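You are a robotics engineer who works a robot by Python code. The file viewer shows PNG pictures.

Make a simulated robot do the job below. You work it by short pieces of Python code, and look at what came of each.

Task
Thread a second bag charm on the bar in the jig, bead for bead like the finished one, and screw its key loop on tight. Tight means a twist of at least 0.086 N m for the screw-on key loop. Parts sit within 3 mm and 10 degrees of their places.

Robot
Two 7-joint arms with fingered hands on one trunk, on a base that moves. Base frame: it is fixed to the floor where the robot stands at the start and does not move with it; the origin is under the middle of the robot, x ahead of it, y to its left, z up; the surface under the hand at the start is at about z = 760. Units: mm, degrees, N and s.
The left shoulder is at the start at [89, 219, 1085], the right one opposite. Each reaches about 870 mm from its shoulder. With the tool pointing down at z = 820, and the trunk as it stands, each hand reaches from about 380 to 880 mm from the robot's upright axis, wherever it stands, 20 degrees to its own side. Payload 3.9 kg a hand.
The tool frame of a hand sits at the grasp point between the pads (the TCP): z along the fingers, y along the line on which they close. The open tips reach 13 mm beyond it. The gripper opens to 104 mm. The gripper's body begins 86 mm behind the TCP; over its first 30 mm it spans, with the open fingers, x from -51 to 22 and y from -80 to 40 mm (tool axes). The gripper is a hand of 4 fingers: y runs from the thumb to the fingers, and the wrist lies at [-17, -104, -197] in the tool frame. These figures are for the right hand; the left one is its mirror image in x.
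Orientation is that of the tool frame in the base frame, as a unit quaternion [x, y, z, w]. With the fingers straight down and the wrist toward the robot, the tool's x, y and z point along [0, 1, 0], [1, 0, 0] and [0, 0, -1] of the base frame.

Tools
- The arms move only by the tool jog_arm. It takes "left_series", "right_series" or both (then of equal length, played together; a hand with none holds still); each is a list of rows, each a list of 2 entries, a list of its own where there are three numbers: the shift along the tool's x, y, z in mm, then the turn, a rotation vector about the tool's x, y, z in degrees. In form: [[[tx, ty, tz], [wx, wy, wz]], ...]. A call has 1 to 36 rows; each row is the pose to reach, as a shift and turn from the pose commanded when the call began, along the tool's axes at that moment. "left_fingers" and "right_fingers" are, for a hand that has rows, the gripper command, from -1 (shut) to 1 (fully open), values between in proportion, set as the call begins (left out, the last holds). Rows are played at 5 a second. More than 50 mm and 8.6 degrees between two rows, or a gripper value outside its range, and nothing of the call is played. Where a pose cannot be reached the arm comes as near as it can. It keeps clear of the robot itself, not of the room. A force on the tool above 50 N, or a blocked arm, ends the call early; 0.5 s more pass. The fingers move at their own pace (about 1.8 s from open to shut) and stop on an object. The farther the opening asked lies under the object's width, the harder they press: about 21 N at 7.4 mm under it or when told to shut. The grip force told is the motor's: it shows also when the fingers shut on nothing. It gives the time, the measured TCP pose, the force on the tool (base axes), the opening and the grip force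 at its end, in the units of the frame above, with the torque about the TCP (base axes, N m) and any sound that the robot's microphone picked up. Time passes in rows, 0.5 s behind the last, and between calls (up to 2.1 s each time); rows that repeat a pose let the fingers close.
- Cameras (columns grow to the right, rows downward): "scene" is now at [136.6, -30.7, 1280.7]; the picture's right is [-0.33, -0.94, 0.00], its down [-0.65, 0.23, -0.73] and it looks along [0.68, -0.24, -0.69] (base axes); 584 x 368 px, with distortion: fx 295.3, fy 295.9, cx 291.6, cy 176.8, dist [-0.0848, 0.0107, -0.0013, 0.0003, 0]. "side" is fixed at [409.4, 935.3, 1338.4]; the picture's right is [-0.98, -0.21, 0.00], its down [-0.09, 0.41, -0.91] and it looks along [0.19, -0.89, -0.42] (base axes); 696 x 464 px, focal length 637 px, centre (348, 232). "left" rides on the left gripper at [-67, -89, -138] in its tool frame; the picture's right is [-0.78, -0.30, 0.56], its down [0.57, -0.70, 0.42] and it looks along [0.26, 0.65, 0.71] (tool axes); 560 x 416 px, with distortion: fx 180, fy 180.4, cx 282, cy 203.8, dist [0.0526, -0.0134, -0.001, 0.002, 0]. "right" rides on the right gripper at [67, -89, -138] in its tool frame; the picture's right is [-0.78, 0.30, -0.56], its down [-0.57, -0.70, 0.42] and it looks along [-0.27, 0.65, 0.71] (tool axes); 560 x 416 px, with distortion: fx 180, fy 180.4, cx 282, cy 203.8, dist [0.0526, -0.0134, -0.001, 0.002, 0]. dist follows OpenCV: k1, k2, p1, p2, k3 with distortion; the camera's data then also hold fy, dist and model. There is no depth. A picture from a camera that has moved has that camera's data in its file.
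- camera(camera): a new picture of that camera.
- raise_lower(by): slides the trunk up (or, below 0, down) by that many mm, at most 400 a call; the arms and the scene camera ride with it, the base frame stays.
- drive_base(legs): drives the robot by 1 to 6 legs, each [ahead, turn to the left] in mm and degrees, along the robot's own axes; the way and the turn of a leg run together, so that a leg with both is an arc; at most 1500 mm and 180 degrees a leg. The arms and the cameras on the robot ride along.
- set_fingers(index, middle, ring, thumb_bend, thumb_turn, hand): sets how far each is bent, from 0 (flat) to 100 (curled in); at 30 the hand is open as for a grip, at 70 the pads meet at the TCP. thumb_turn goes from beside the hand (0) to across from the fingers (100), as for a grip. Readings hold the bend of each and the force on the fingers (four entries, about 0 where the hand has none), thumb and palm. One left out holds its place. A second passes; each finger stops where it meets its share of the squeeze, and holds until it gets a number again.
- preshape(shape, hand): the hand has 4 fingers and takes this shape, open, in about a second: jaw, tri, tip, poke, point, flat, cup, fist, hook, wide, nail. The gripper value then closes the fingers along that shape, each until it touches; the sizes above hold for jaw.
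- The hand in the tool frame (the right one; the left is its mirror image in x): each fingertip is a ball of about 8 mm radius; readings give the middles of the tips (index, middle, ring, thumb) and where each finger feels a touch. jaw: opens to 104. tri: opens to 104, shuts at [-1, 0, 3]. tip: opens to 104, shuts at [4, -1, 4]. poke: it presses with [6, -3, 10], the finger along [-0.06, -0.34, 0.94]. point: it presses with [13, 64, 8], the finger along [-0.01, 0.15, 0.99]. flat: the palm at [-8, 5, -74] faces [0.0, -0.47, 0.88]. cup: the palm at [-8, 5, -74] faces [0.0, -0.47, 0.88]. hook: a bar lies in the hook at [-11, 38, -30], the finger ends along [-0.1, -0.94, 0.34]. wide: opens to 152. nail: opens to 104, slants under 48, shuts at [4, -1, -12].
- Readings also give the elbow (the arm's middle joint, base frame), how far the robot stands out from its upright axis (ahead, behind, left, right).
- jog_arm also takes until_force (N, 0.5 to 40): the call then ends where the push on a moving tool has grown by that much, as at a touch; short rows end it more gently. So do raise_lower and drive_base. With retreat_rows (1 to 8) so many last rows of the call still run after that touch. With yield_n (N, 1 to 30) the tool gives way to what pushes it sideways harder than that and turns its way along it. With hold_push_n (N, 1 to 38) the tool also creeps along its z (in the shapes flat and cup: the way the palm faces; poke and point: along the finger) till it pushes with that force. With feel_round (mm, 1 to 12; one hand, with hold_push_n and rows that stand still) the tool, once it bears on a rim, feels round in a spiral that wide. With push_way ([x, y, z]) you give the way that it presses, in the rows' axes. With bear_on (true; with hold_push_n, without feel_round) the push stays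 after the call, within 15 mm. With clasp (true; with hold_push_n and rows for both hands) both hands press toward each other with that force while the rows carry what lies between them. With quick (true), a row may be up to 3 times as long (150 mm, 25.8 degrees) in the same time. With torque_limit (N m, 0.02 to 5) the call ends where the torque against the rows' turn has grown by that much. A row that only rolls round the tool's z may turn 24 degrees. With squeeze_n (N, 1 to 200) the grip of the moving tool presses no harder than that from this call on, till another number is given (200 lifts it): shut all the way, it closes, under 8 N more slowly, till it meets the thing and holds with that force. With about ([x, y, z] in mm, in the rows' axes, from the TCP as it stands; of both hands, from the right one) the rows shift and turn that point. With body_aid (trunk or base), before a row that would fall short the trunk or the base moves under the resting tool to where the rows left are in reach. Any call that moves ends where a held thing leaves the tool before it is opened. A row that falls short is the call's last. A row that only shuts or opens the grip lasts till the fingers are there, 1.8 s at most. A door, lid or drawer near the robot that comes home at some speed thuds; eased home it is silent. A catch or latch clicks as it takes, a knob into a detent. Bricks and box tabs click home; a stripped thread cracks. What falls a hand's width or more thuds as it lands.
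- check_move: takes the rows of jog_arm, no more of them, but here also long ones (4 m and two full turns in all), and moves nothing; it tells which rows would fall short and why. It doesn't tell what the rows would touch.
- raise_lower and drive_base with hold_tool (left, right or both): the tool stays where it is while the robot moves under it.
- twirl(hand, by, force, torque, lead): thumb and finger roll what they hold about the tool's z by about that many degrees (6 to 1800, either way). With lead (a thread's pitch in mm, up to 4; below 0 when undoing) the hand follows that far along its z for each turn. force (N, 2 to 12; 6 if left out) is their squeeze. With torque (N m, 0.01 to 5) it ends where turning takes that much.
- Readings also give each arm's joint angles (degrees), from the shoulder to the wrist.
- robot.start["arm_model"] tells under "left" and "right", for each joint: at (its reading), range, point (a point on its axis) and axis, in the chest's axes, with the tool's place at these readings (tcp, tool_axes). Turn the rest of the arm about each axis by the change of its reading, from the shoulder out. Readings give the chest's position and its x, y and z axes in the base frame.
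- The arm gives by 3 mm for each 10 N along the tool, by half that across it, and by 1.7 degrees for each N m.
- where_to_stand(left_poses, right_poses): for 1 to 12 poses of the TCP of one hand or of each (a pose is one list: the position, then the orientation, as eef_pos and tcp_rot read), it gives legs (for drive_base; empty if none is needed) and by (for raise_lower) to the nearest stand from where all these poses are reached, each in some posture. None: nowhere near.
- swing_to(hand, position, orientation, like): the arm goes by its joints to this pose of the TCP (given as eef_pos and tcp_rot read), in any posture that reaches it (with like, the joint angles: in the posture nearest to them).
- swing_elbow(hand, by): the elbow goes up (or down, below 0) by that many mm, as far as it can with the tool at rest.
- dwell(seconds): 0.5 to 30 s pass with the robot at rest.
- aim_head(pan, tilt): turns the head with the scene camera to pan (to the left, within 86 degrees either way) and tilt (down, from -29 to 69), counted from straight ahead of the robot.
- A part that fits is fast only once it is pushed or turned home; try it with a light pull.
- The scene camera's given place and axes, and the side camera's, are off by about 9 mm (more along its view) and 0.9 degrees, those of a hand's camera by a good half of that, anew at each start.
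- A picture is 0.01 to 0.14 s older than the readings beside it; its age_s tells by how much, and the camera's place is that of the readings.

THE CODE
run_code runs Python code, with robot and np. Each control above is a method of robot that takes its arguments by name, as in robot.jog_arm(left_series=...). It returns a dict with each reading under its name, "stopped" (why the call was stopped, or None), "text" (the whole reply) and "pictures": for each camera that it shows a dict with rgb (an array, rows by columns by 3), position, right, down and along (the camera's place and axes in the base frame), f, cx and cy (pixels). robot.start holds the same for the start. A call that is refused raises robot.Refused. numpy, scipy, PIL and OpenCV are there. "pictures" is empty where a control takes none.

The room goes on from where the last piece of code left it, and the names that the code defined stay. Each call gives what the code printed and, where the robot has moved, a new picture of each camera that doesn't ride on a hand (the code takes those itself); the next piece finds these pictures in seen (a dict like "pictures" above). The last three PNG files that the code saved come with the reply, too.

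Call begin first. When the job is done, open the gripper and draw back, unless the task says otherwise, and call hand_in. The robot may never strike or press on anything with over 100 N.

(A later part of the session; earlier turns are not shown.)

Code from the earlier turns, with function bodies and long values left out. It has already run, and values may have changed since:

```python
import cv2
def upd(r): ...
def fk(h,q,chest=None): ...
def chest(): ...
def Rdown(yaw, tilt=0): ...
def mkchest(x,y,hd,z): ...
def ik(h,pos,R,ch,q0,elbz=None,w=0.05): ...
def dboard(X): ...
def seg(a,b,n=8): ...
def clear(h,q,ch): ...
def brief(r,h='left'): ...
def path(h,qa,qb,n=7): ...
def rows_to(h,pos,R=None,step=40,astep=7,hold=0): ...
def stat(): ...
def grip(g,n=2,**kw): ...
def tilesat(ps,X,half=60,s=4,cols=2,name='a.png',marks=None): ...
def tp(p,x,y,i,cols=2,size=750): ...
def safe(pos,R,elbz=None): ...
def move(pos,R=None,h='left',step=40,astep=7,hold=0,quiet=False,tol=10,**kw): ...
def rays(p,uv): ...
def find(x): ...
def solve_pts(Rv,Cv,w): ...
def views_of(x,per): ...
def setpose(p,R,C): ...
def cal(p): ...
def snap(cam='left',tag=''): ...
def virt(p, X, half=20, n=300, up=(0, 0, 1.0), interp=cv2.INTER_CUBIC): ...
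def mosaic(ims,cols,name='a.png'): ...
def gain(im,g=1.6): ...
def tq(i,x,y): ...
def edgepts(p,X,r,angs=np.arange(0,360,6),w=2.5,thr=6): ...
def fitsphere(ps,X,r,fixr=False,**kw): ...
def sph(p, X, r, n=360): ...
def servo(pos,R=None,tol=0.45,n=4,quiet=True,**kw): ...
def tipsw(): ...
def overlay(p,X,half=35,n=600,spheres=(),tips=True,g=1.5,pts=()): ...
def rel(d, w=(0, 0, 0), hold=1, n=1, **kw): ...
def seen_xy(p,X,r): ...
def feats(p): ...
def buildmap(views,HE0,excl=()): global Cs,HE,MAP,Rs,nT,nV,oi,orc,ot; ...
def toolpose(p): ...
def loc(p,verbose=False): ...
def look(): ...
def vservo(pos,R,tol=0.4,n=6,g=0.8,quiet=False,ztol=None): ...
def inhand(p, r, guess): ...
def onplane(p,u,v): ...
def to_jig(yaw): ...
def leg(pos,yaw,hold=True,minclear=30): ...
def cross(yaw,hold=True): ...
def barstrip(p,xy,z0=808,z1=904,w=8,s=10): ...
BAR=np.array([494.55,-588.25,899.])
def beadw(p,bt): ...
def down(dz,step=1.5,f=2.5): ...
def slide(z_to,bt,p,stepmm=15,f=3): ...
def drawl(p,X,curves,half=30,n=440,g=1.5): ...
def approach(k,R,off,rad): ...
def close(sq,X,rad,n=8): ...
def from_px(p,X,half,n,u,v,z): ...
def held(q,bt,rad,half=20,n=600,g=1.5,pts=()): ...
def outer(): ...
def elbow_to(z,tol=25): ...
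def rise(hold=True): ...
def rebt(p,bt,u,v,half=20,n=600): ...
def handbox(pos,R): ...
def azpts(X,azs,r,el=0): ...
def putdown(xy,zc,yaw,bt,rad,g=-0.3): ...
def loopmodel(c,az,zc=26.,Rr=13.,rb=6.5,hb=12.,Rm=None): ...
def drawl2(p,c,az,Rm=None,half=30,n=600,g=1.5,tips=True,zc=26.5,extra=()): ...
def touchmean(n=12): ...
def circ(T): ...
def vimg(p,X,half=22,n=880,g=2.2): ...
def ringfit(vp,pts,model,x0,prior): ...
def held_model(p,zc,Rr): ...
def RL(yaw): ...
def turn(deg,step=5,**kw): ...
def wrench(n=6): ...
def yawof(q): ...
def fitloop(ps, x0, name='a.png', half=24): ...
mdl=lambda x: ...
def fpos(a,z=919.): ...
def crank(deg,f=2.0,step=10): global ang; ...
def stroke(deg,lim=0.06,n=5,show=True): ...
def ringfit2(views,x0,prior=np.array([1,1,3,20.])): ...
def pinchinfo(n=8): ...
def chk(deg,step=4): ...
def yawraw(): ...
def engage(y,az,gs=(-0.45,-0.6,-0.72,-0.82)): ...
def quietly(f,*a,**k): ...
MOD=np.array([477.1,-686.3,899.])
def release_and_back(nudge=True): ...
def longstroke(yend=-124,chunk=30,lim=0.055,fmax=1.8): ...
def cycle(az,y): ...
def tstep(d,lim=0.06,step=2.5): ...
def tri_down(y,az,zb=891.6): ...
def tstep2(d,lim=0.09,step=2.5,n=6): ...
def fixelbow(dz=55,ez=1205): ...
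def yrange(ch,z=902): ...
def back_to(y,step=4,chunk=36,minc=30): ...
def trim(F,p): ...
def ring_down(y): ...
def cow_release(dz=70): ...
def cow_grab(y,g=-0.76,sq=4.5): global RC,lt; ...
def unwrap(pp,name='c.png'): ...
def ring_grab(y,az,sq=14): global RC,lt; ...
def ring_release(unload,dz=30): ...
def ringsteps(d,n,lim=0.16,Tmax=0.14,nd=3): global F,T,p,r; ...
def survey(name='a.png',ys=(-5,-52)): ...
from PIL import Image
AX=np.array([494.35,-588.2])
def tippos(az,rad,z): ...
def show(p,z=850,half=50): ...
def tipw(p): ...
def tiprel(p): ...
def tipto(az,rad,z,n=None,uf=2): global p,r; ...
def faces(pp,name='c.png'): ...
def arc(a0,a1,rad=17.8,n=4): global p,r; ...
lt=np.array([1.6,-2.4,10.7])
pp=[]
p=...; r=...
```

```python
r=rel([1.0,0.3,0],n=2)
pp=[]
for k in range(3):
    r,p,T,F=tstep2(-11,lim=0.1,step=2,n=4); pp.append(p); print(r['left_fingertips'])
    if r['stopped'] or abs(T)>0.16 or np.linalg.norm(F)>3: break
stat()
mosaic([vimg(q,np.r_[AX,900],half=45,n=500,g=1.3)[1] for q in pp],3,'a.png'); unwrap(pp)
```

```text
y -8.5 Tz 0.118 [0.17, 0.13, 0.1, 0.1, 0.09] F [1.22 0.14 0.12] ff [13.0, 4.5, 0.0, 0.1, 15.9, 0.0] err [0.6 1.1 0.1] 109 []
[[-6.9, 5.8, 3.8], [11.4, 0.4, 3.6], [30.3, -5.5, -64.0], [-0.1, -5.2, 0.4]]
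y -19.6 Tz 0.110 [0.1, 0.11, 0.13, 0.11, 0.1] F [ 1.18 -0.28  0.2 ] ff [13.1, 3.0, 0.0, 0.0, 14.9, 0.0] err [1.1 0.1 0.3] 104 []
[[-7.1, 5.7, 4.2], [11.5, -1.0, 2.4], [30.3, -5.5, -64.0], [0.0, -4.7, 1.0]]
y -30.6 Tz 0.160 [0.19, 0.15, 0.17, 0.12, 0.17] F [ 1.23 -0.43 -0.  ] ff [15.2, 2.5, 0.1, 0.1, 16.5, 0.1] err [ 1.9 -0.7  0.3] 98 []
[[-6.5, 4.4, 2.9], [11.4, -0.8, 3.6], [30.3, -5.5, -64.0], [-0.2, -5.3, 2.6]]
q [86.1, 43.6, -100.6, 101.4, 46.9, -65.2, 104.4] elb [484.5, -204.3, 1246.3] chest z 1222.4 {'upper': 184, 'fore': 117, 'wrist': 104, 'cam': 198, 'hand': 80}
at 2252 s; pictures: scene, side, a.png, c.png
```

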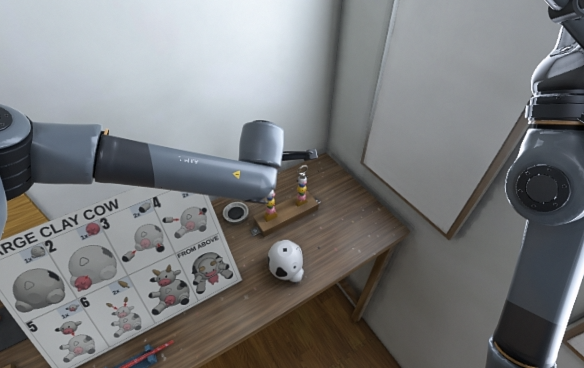

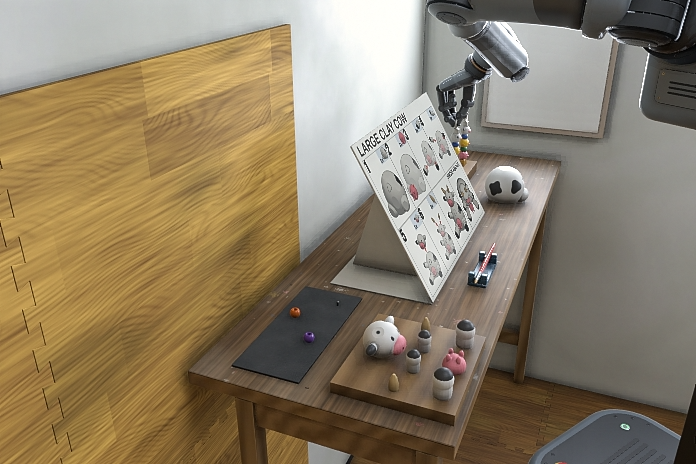

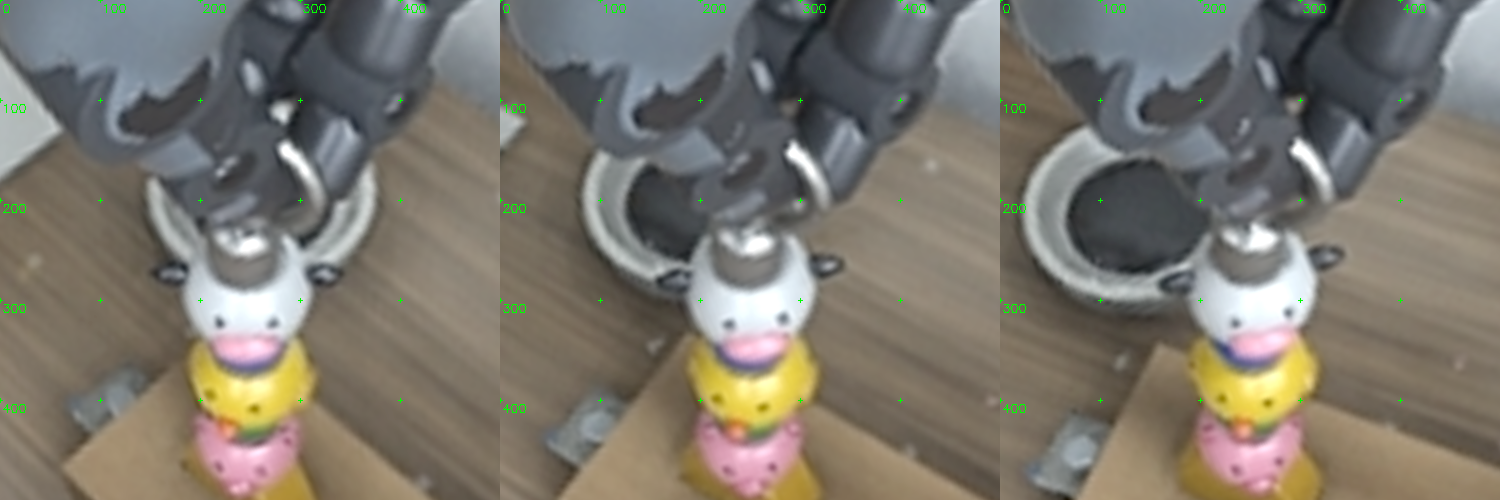

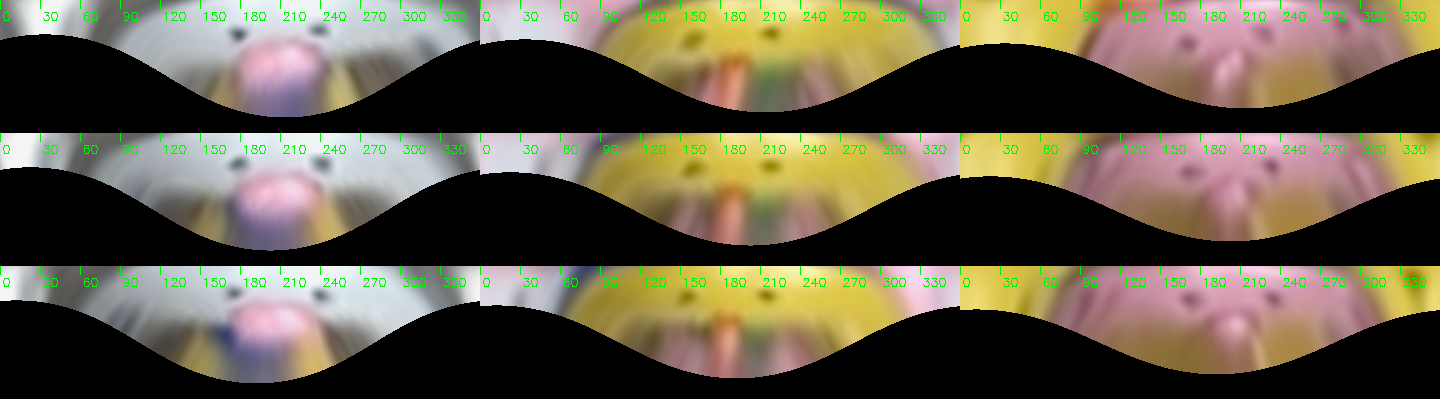

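```python
for k in range(4):
    r,p,T,F=tstep2(4,lim=None,step=2,n=3)
    if T<0.07: break
ring_release(0,dz=34)
(pA,pB),(v1,v2)=survey(ys=(5,-40)); stat(); print(pA['nin'],pB['nin'],beadw(pB,lt))
```

```text
y -26.7 Tz 0.098 [0.12, 0.1, 0.1, 0.07] F [ 1.1  -0.18  0.02] ff [13.1, 3.8, 0.0, 0.0, 15.7, 0.0] err [ 1.6 -0.5  0.5] 103 []
y -23.0 Tz 0.015 [0.01, 0.0, 0.02, 0.03] F [ 0.72 -0.05 -0.06] ff [11.2, 5.9, 0.0, 0.0, 15.5, 0.0] err [ 0.1 -0.3  0.4] 101 []


q [88.4, 48.7, -99.2, 105.1, 49.1, -59.7, 94.2] elb [489.2, -179.9, 1266.9] chest z 1222.0 {'upper': 200, 'fore': 130, 'wrist': 104, 'cam': 195, 'hand': 74}
66 97 [ 496.3  -588.98  951.17]
at 2268 s; pictures: scene, side, a.png, c.png
```

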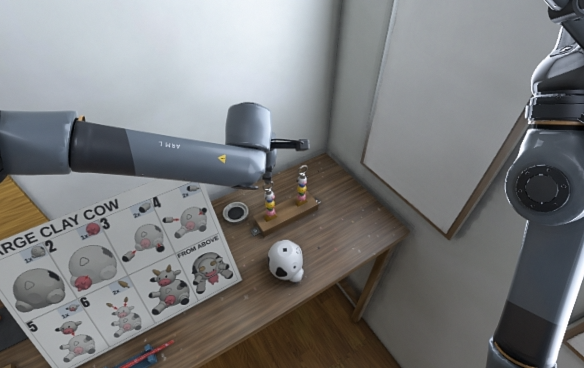

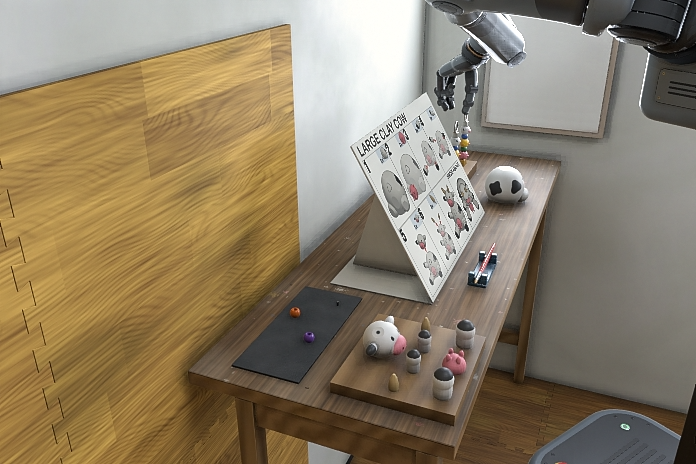

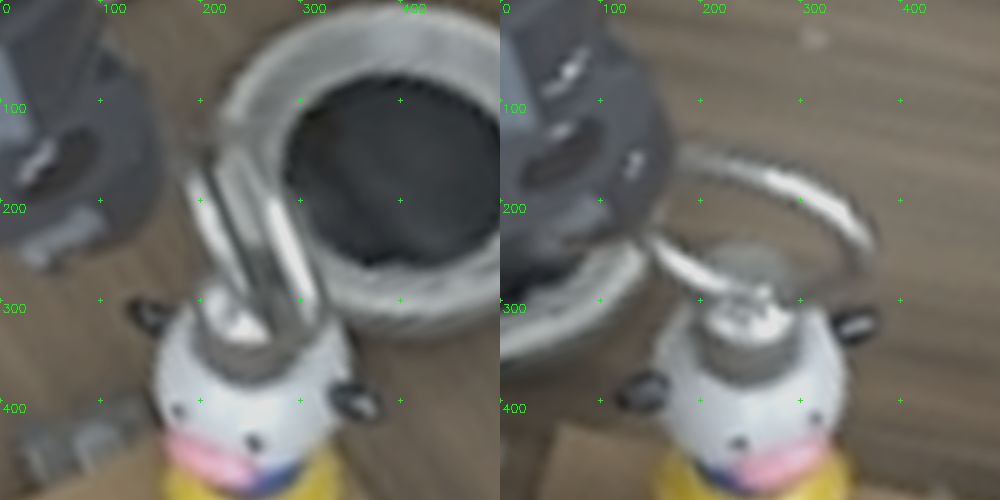

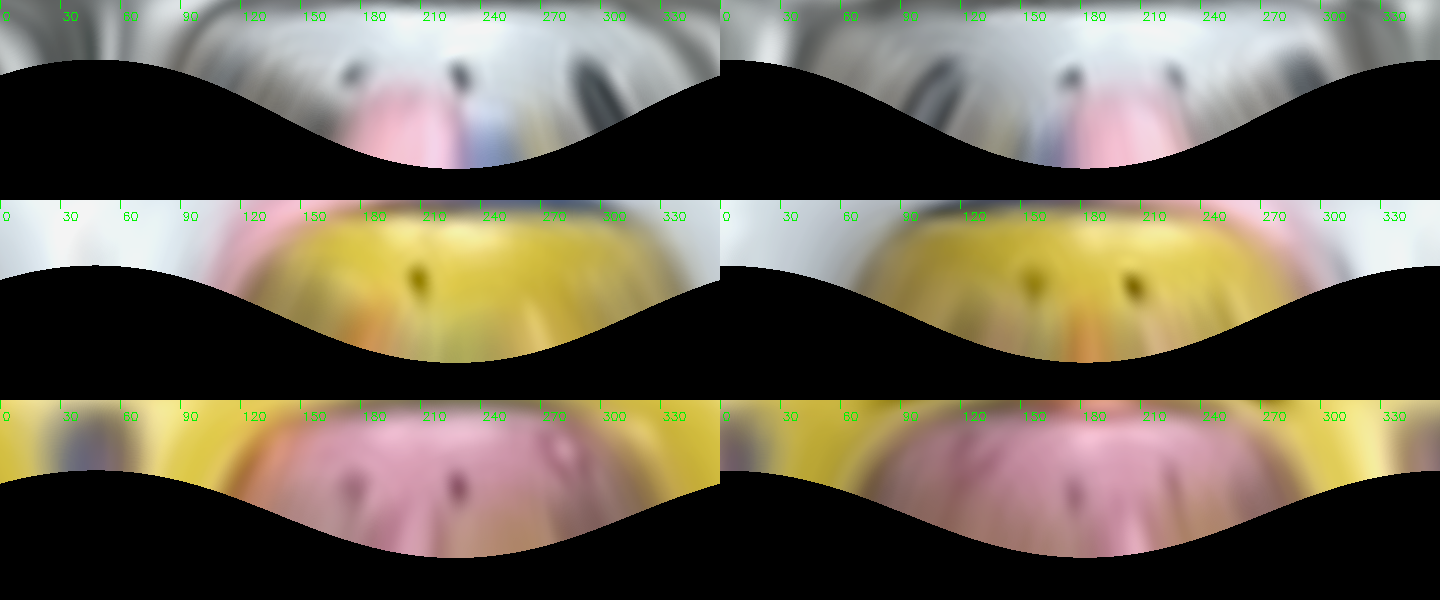

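```python
x=ringfit2([(v1,[(195,180),(212,230),(245,285),(272,205),(295,260),(312,305),(298,338)]),(v2,[(200,158),(280,180),(335,212),(368,250),(350,288),(200,278),(165,255)])],np.r_[BAR[:2],891,-100])
y=float(x[3]+90-4)
p,im0=ring_grab(y,x[3],sq=20); wrench(5)
pp=[p]
for k in range(3):
    r,p,T,F=tstep2(-5,lim=0.12,step=2,n=7); pp.append(p); print('    ',r['left_fingertips'])
    if r['stopped'] or abs(T)>0.17 or np.linalg.norm(F)>3: break
mosaic([vimg(q,np.r_[AX,900],half=45,n=450,g=1.3)[1] for q in pp],4,'a.png'); unwrap(pp)
```

```text
[ 494.23 -588.5   889.43 -101.4 ] [0.46 0.37 0.95 1.47] rms 0.5437147925877999

vservo 2 nin 95 err [-0.   -0.42  0.01] [ 0.09  0.14 -0.09] F [0.4, -0.7, -0.1] ff [0.1, 0.0, 0.0, 0.1, 0.1, 0.0]
q [86.0, 38.9, -98.7, 98.1, 51.5, -75.9, 115.2] elb [479.1, -223.8, 1242.3] chest z 1223.1 {'upper': 180, 'fore': 127, 'wrist': 111, 'cam': 213, 'hand': 99}
[[-6.7, 6.1, 4.1], [11.1, 4.9, 3.5], [29.9, -4.1, -63.3], [-0.3, -7.8, 2.5]] [11.0, 7.7, 0.0, 0.0, 18.4, 0.1] [[-8.0, 1.0, 4.4], [10.7, 0.0, 3.3], None, [-0.7, -3.1, 0.0]] [0.56, -0.06, -0.04]
F [ 0.47 -0.06 -0.  ] T -0.002 -0.076 0.004 +- 0.011 ff [12.0, 7.0, 0.0, 0.0, 18.5, 0.0]
y -20.3 Tz 0.054 [0.05, 0.02, 0.05, 0.03, 0.05, 0.08, 0.07, 0.08] F [ 0.73 -0.27 -0.01] ff [13.0, 6.0, 0.0, 0.0, 18.7, 0.0] err [-0.3 -0.6 -0.3] 99 []
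     [[-7.2, 6.0, 3.5], [10.3, 3.5, 3.1], [29.9, -4.1, -63.3], [-0.3, -7.8, 2.5]]
y -25.1 Tz 0.095 [0.11, 0.08, 0.1, 0.09, 0.09, 0.11, 0.11, 0.07] F [ 0.8  -0.26  0.12] ff [15.9, 4.2, 0.0, 0.0, 19.7, 0.1] err [-1.1 -0.8  0.8] 100 []
     [[-7.1, 6.0, 5.5], [10.7, 3.4, 2.9], [29.9, -4.1, -63.3], [-0.3, -7.8, 2.5]]
y -30.2 Tz 0.126 [0.13, 0.12, 0.16, 0.11, 0.12, 0.13, 0.11, 0.13] F [ 1.   -0.44 -0.04] ff [16.9, 3.2, 0.0, 0.0, 19.6, 0.1] err [-1.  -0.1  0.7] 83 []
     [[-6.7, 6.5, 4.7], [11.1, 3.4, 3.0], [29.9, -4.1, -63.3], [-0.3, -7.8, 2.5]]
at 2297 s; pictures: scene, side, a.png, c.png
```

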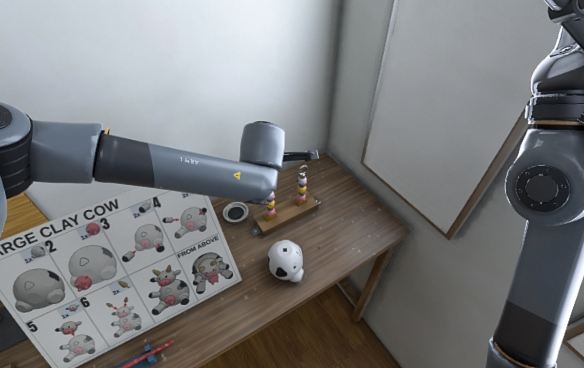

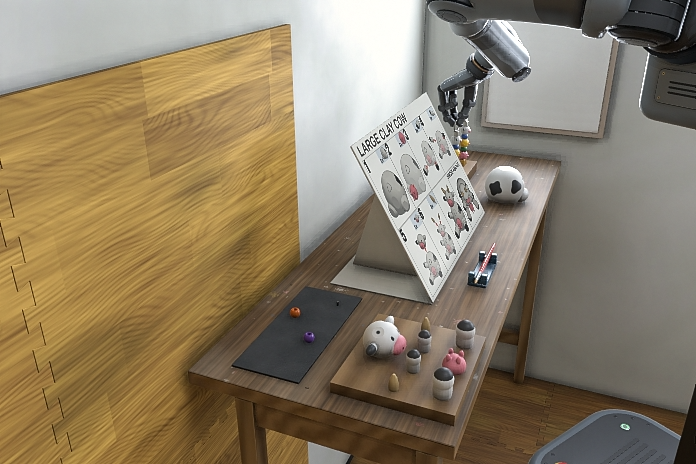

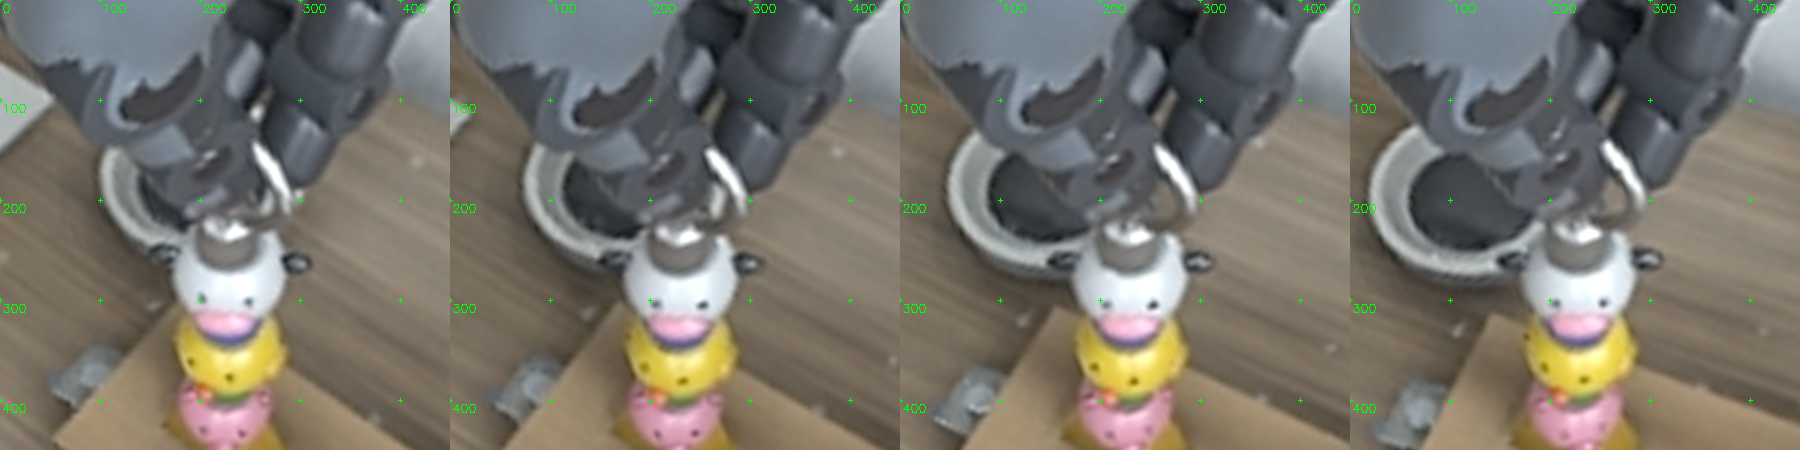

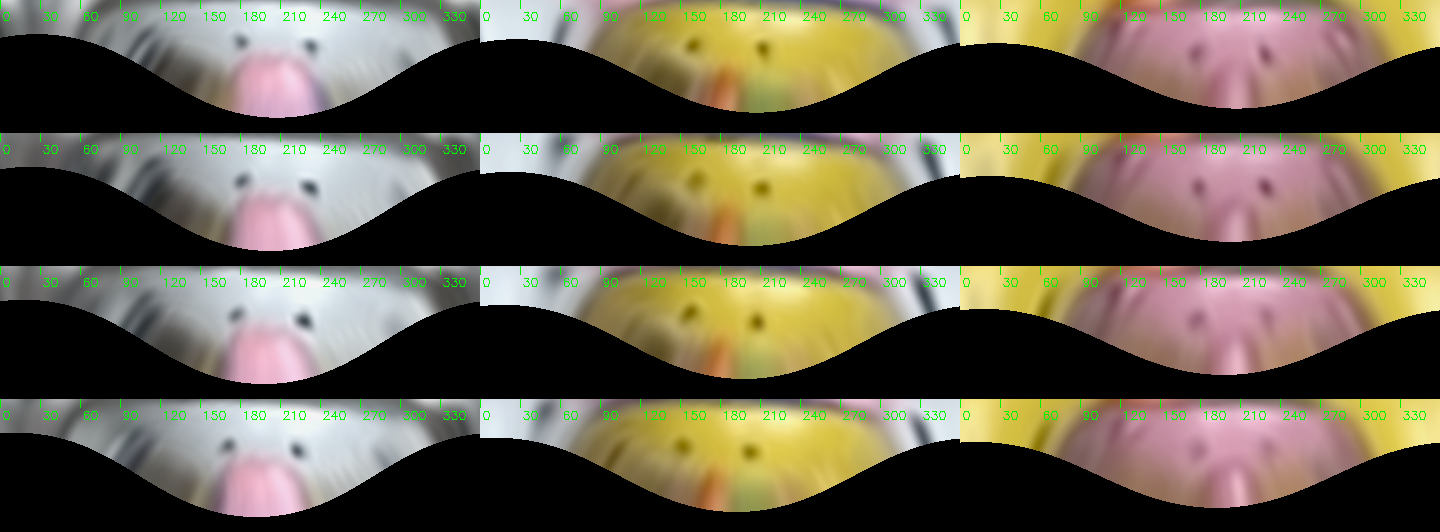

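```python
pp=[]
for k in range(6):
    r,p,T,F=tstep2(-4,lim=0.12,step=2,n=8); pp.append(p); print('    ',r['left_fingertips'])
    if r['stopped'] or abs(T)>0.165 or np.linalg.norm(F)>3: break
mosaic([vimg(q,np.r_[AX,900],half=45,n=400,g=1.3)[1] for q in pp[-4:]],4,'a.png'); unwrap(pp[-4:])
```

```text
y -34.0 Tz 0.128 [0.15, 0.15, 0.17, 0.12, 0.13, 0.11, 0.08, 0.14, 0.1] F [ 0.88 -0.42 -0.06] ff [15.7, 3.8, 0.0, 0.1, 18.9, 0.0] err [-0.4 -0.3  0.3] 97 []
     [[-6.8, 7.0, 3.8], [11.3, 4.7, 3.1], [29.9, -4.1, -63.3], [0.1, -8.3, 2.2]]
y -38.3 Tz 0.137 [0.16, 0.2, 0.12, 0.12, 0.12, 0.15, 0.12, 0.12, 0.12] F [ 0.88 -0.65  0.04] ff [16.1, 3.0, 0.0, 0.0, 18.5, 0.0] err [-1.1 -0.3 -0.2] 93 []
     [[-7.3, 5.9, 4.3], [11.5, 5.3, 3.3], [29.9, -4.1, -63.3], [0.1, -8.5, 2.9]]
y -42.0 Tz 0.149 [0.14, 0.16, 0.13, 0.16, 0.15, 0.17, 0.13, 0.14, 0.16] F [ 0.74 -0.56  0.01] ff [16.1, 2.0, 0.0, 0.0, 17.1, 0.0] err [-0.2 -0.  -0.3] 79 []
     [[-7.3, 5.9, 4.3], [11.2, 3.7, 2.9], [29.9, -4.1, -63.3], [0.0, -8.2, 2.5]]
y -46.0 Tz 0.196 [0.15, 0.2, 0.2, 0.2, 0.2, 0.2, 0.19, 0.21, 0.21] F [ 0.81 -0.75 -0.05] ff [17.9, 1.0, 0.1, 0.1, 18.5, 0.0] err [-0.3 -0.3  0.1] 86 []
     [[-6.1, 5.5, 5.5], [11.2, 3.7, 2.9], [29.9, -4.1, -63.3], [0.3, -9.1, 2.9]]
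at 2317 s; pictures: scene, side, a.png, c.png
```

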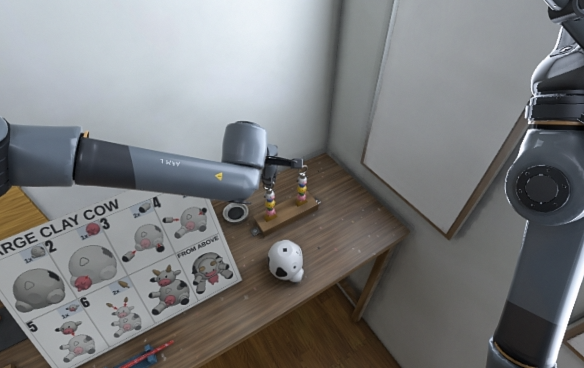

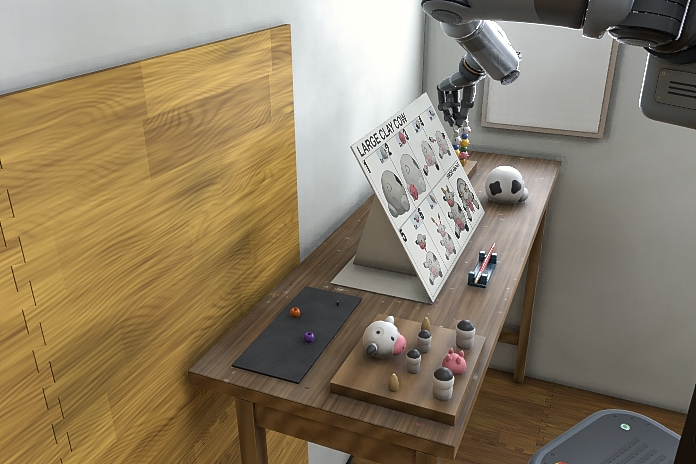

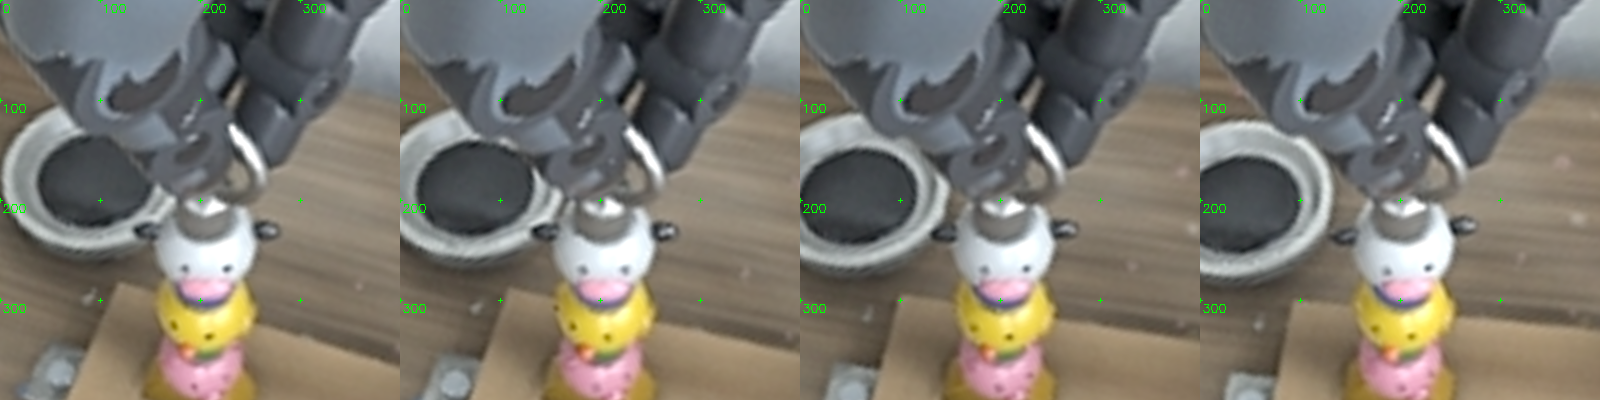

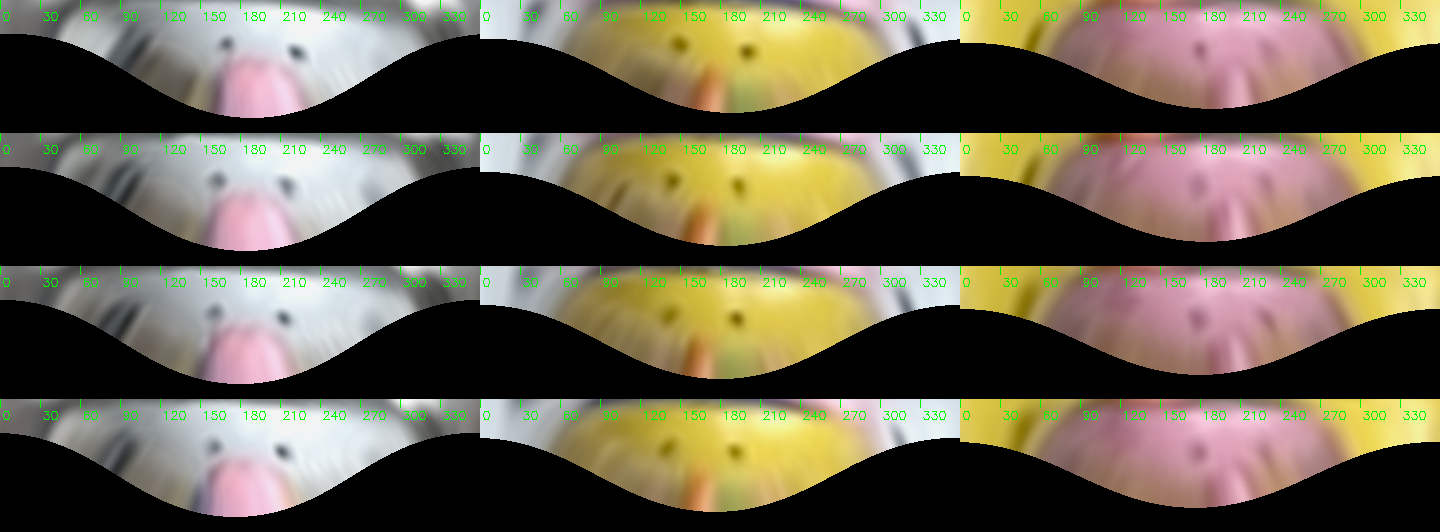

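```python
r,p,T,F=tstep2(-2.2,lim=None,step=1.1,n=10); print(r['left_fingertips']); Tfinal=T
pp=[p]
```

```text
y -48.1 Tz 0.214 [0.22, 0.22, 0.17, 0.21, 0.22, 0.22, 0.23, 0.23, 0.2, 0.19, 0.24] F [ 0.92 -0.65  0.26] ff [19.1, 0.6, 0.0, 0.1, 18.8, 0.1] err [-0.6 -1.2  0.2] 82 []
[[-6.7, 6.5, 4.6], [11.2, 3.7, 2.9], [29.9, -4.1, -63.3], [-0.2, -8.3, 2.6]]
at 2323 s; pictures: scene, side
```

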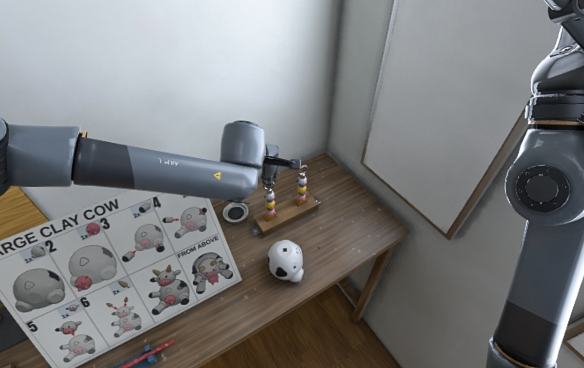

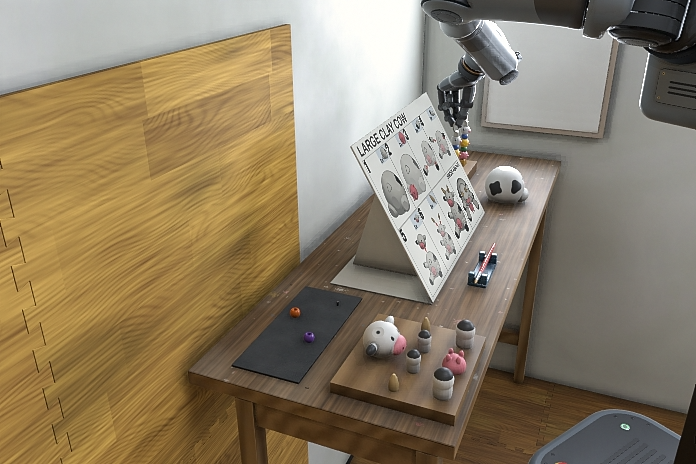

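```python
r,p,T,F=tstep2(-1.8,lim=None,step=0.9,n=10); print(r['left_fingertips'],r['left_touch']); Tfinal=T
mosaic([vimg(p,np.r_[AX,880],half=65,n=600,g=1.3)[1]],1,'a.png')
```

```text
y -49.7 Tz 0.229 [0.22, 0.27, 0.24, 0.21, 0.2, 0.19, 0.22, 0.22, 0.22, 0.26, 0.27] F [ 0.84 -0.72  0.03] ff [19.0, 0.6, 0.1, 0.1, 18.8, 0.0] err [-0.4 -1.1 -0.2] 82 []
[[-6.7, 6.5, 4.6], [11.2, 3.7, 2.9], [29.9, -4.1, -63.3], [0.0, -8.6, 3.2]] [[-7.8, 2.6, 5.0], [9.7, -2.8, 1.7], None, [0.8, -4.2, -1.6]]
at 2329 s; pictures: scene, side, a.png
```

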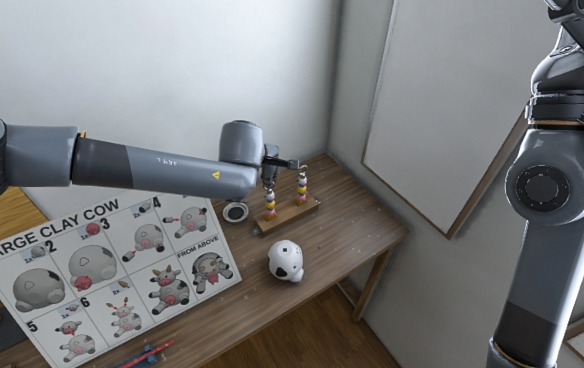

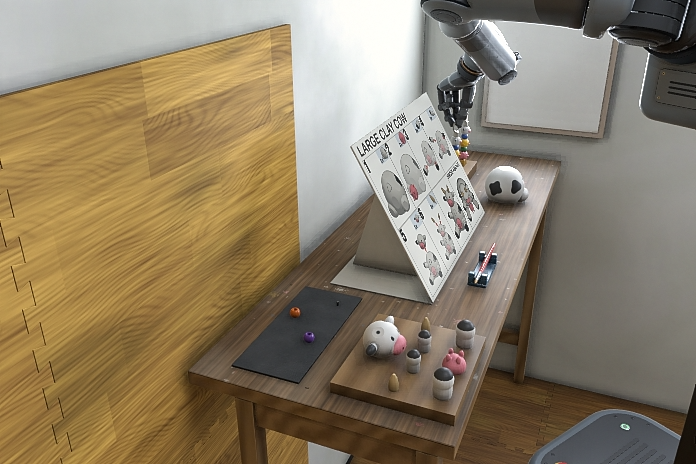

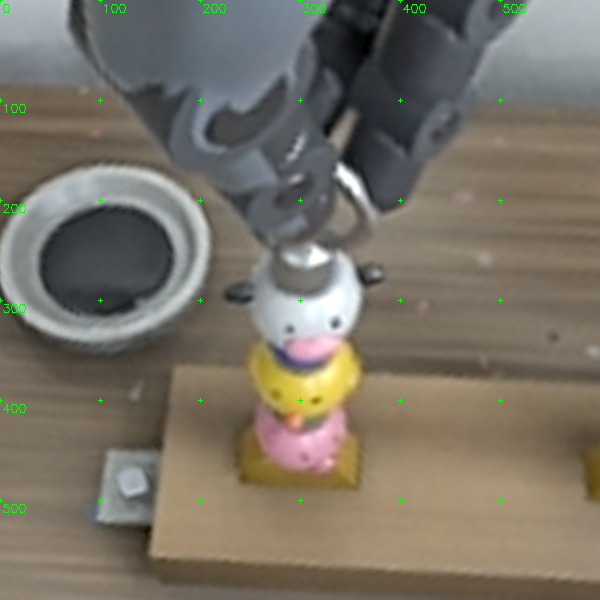

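```python
for k in range(3):
    r,p,T,F=tstep2(4,lim=None,step=2,n=3)
    if T<0.115: break
for g in (-0.7,-0.3):
    for i in range(2):
        r=grip(g,4,squeeze_n=20); print(r['stopped'],r['left_opening'],r['left_finger forces'],r['left_wrist_torque'])
        if not r['stopped']: break
assert r['left_opening']>28 and max(r['left_finger forces'])<0.3
r=rel([0,0,36],n=6,until_force=2); assert not r['stopped']
(pA,pB),(v1,v2)=survey(ys=(-40,5)); stat(); print(pA['nin'],pB['nin'],beadw(pB,lt))
```

```text
y -46.2 Tz 0.195 [0.2, 0.18, 0.2, 0.2] F [ 0.99 -0.37 -0.14] ff [18.4, 1.2, 0.0, 0.1, 19.1, 0.0] err [-0.9 -0.5 -0.3] 93 []
y -42.1 Tz 0.125 [0.14, 0.12, 0.16, 0.08] F [ 0.95 -0.43 -0.9 ] ff [16.0, 2.1, 0.0, 0.1, 18.1, 0.0] err [-1.3 -0.9  0.5] 97 []
y -38.1 Tz 0.092 [0.09, 0.08, 0.1, 0.1] F [ 0.92 -0.47  0.1 ] ff [14.8, 3.2, 0.0, 0.0, 17.7, 0.0] err [-1.1  0.5  0.7] 89 []
None 15.1 [0.1, 0.0, 0.0, 0.0, 0.1, 0.0] [-0.01, 0.01, 0.0]
None 35.0 [0.0, 0.1, 0.0, 0.1, 0.0, 0.1] [-0.01, 0.0, 0.0]


q [89.7, 34.0, -95.1, 92.6, 62.7, -89.3, 127.8] elb [462.0, -249.3, 1256.3] chest z 1224.4 {'upper': 198, 'fore': 160, 'wrist': 128, 'cam': 237, 'hand': 82}
96 64 [ 494.23 -589.09  953.69]
at 2346 s; pictures: scene, side, a.png, c.png
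```

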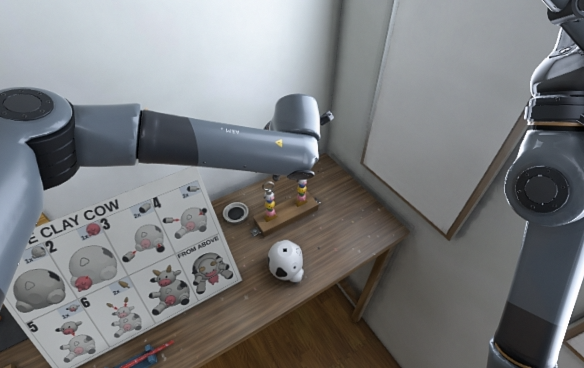

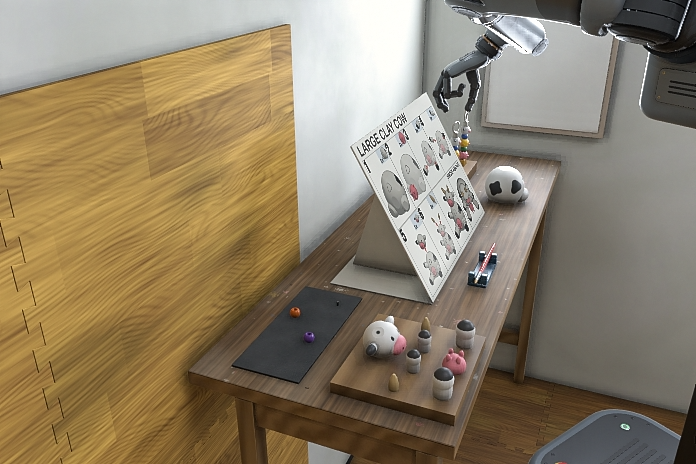

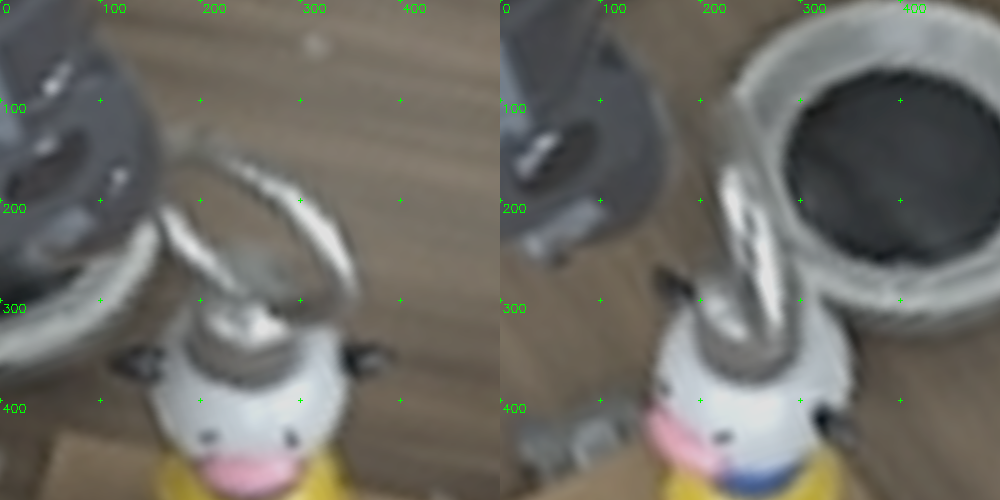

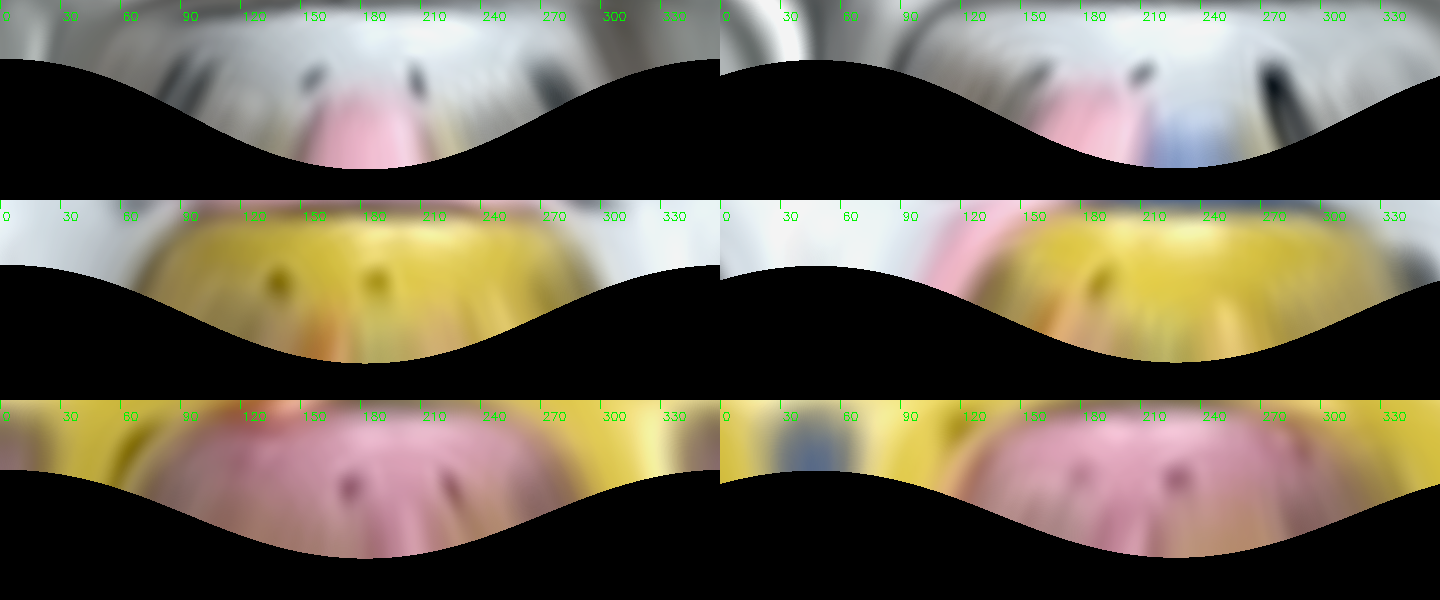

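```python
r=rel([0,0,45],n=4,until_force=3)
RP=Rdown(-5,17)
r=move(np.array([395,-600,1000.]),RP,step=20,astep=4); stat()
r=move(np.array([395,-600,905.]),RP,step=12,until_force=3); stat()
q1=look(); r=upd(robot.dwell(seconds=20)); q2=look(); print(q1['nin'],q2['nin'],[l for l in r['text'].split('\n') if 'sound' in l or 'hear' in l])
mosaic([vimg(q1,np.r_[AX,868],half=80,n=640,g=1.15)[1],vimg(q2,np.r_[AX,868],half=80,n=640,g=1.15)[1],vimg(q2,np.r_[MOD[:2],868],half=80,n=640,g=1.15)[1]],3,'a.png')
Image.fromarray(cv2.resize(q2['rgb'],None,fx=2,fy=2,interpolation=cv2.INTER_CUBIC)).save('b.png')
```

```text
t 2349.7 stop None | pos [394.9, -601.9, 1002.3] F [-0.1, -0.2, 0.4] T [0.02, 0.0, -0.01] open 35.0 grip 0.0
q [97.1, 23.9, -98.9, 103.5, 55.4, -103.2, 137.7] elb [425.2, -297.6, 1273.5] chest z 1222.1 {'upper': 229, 'fore': 224, 'wrist': 227, 'cam': 333, 'hand': 141}
t 2354.0 stop None | pos [395.0, -598.1, 905.6] F [0.1, 0.2, -0.7] T [0.0, 0.03, 0.03] open 35.0 grip 0.1
q [90.2, 17.4, -107.5, 96.5, 49.8, -97.4, 143.3] elb [416.7, -311.2, 1226.9] chest z 1224.4 {'upper': 196, 'fore': 186, 'wrist': 193, 'cam': 299, 'hand': 121}
67 65 []
at 2374 s; pictures: scene, side, a.png, b.png
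```

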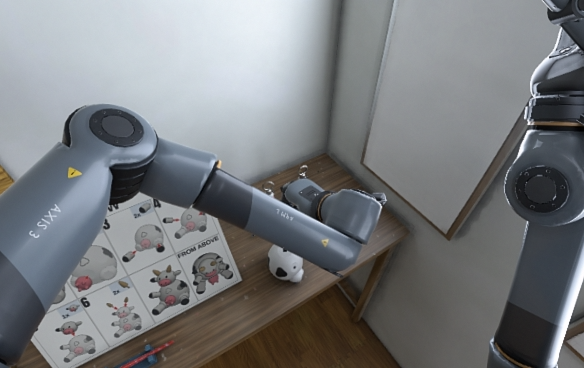

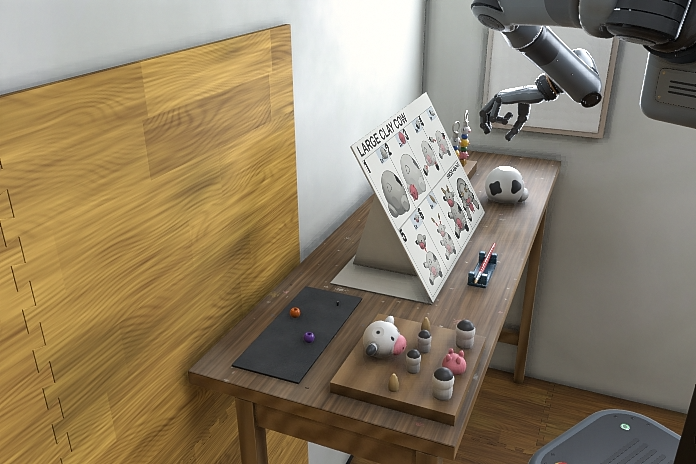

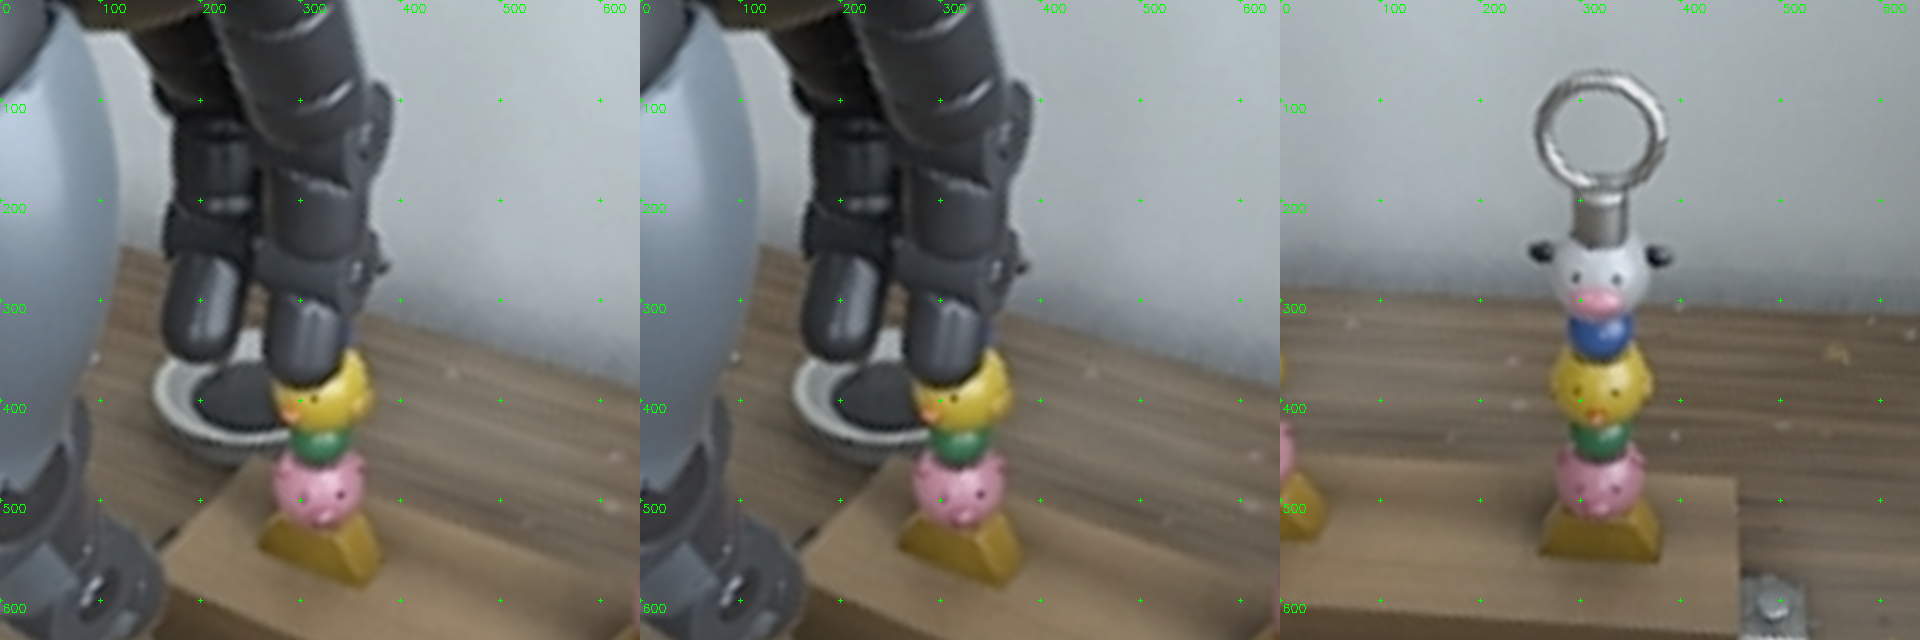

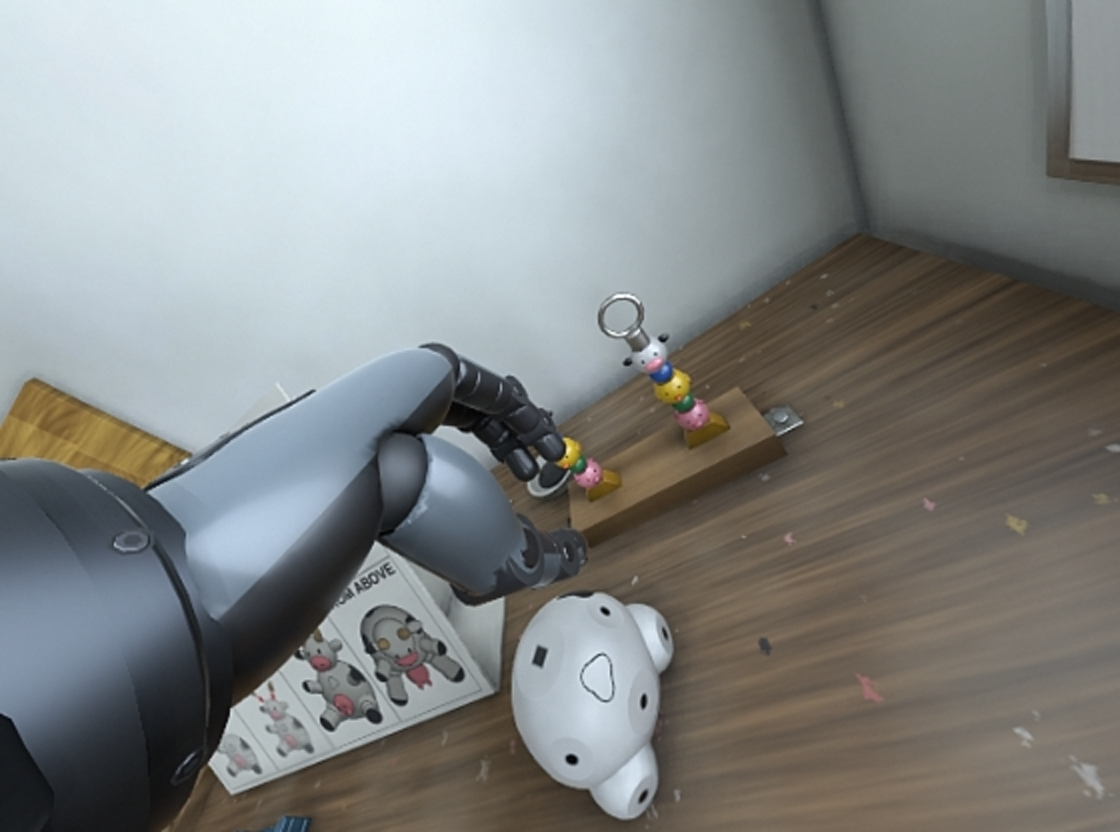

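```python
P=np.array([385,-556,908.]); print(safe(P,Rdown(-10,17))[2])
r=move(P,Rdown(-10,17),step=10,astep=2,until_force=3); stat()
q2=look(); print(q2['nin'])
mosaic([vimg(q2,np.r_[AX,868],half=80,n=800,g=1.15)[1],vimg(q2,np.r_[MOD[:2],868],half=80,n=800,g=1.15)[1]],2,'a.png')
```

```text
{'upper': np.float64(182.0065202610814), 'fore': np.float64(176.68261322110695), 'wrist': np.float64(172.82750580619128), 'cam': np.float64(277.4314764413354), 'hand': np.float64(90.52197763488259)}
t 2376.1 stop None | pos [384.2, -555.1, 906.9] F [0.2, -0.3, 0.2] T [0.01, -0.01, 0.02] open 35.0 grip 0.0
q [90.2, 24.3, -109.7, 109.8, 44.8, -98.5, 145.9] elb [435.8, -284.8, 1238.4] chest z 1224.4 {'upper': 192, 'fore': 183, 'wrist': 173, 'cam': 278, 'hand': 91}
59
at 2376 s; pictures: scene, side, a.png
```

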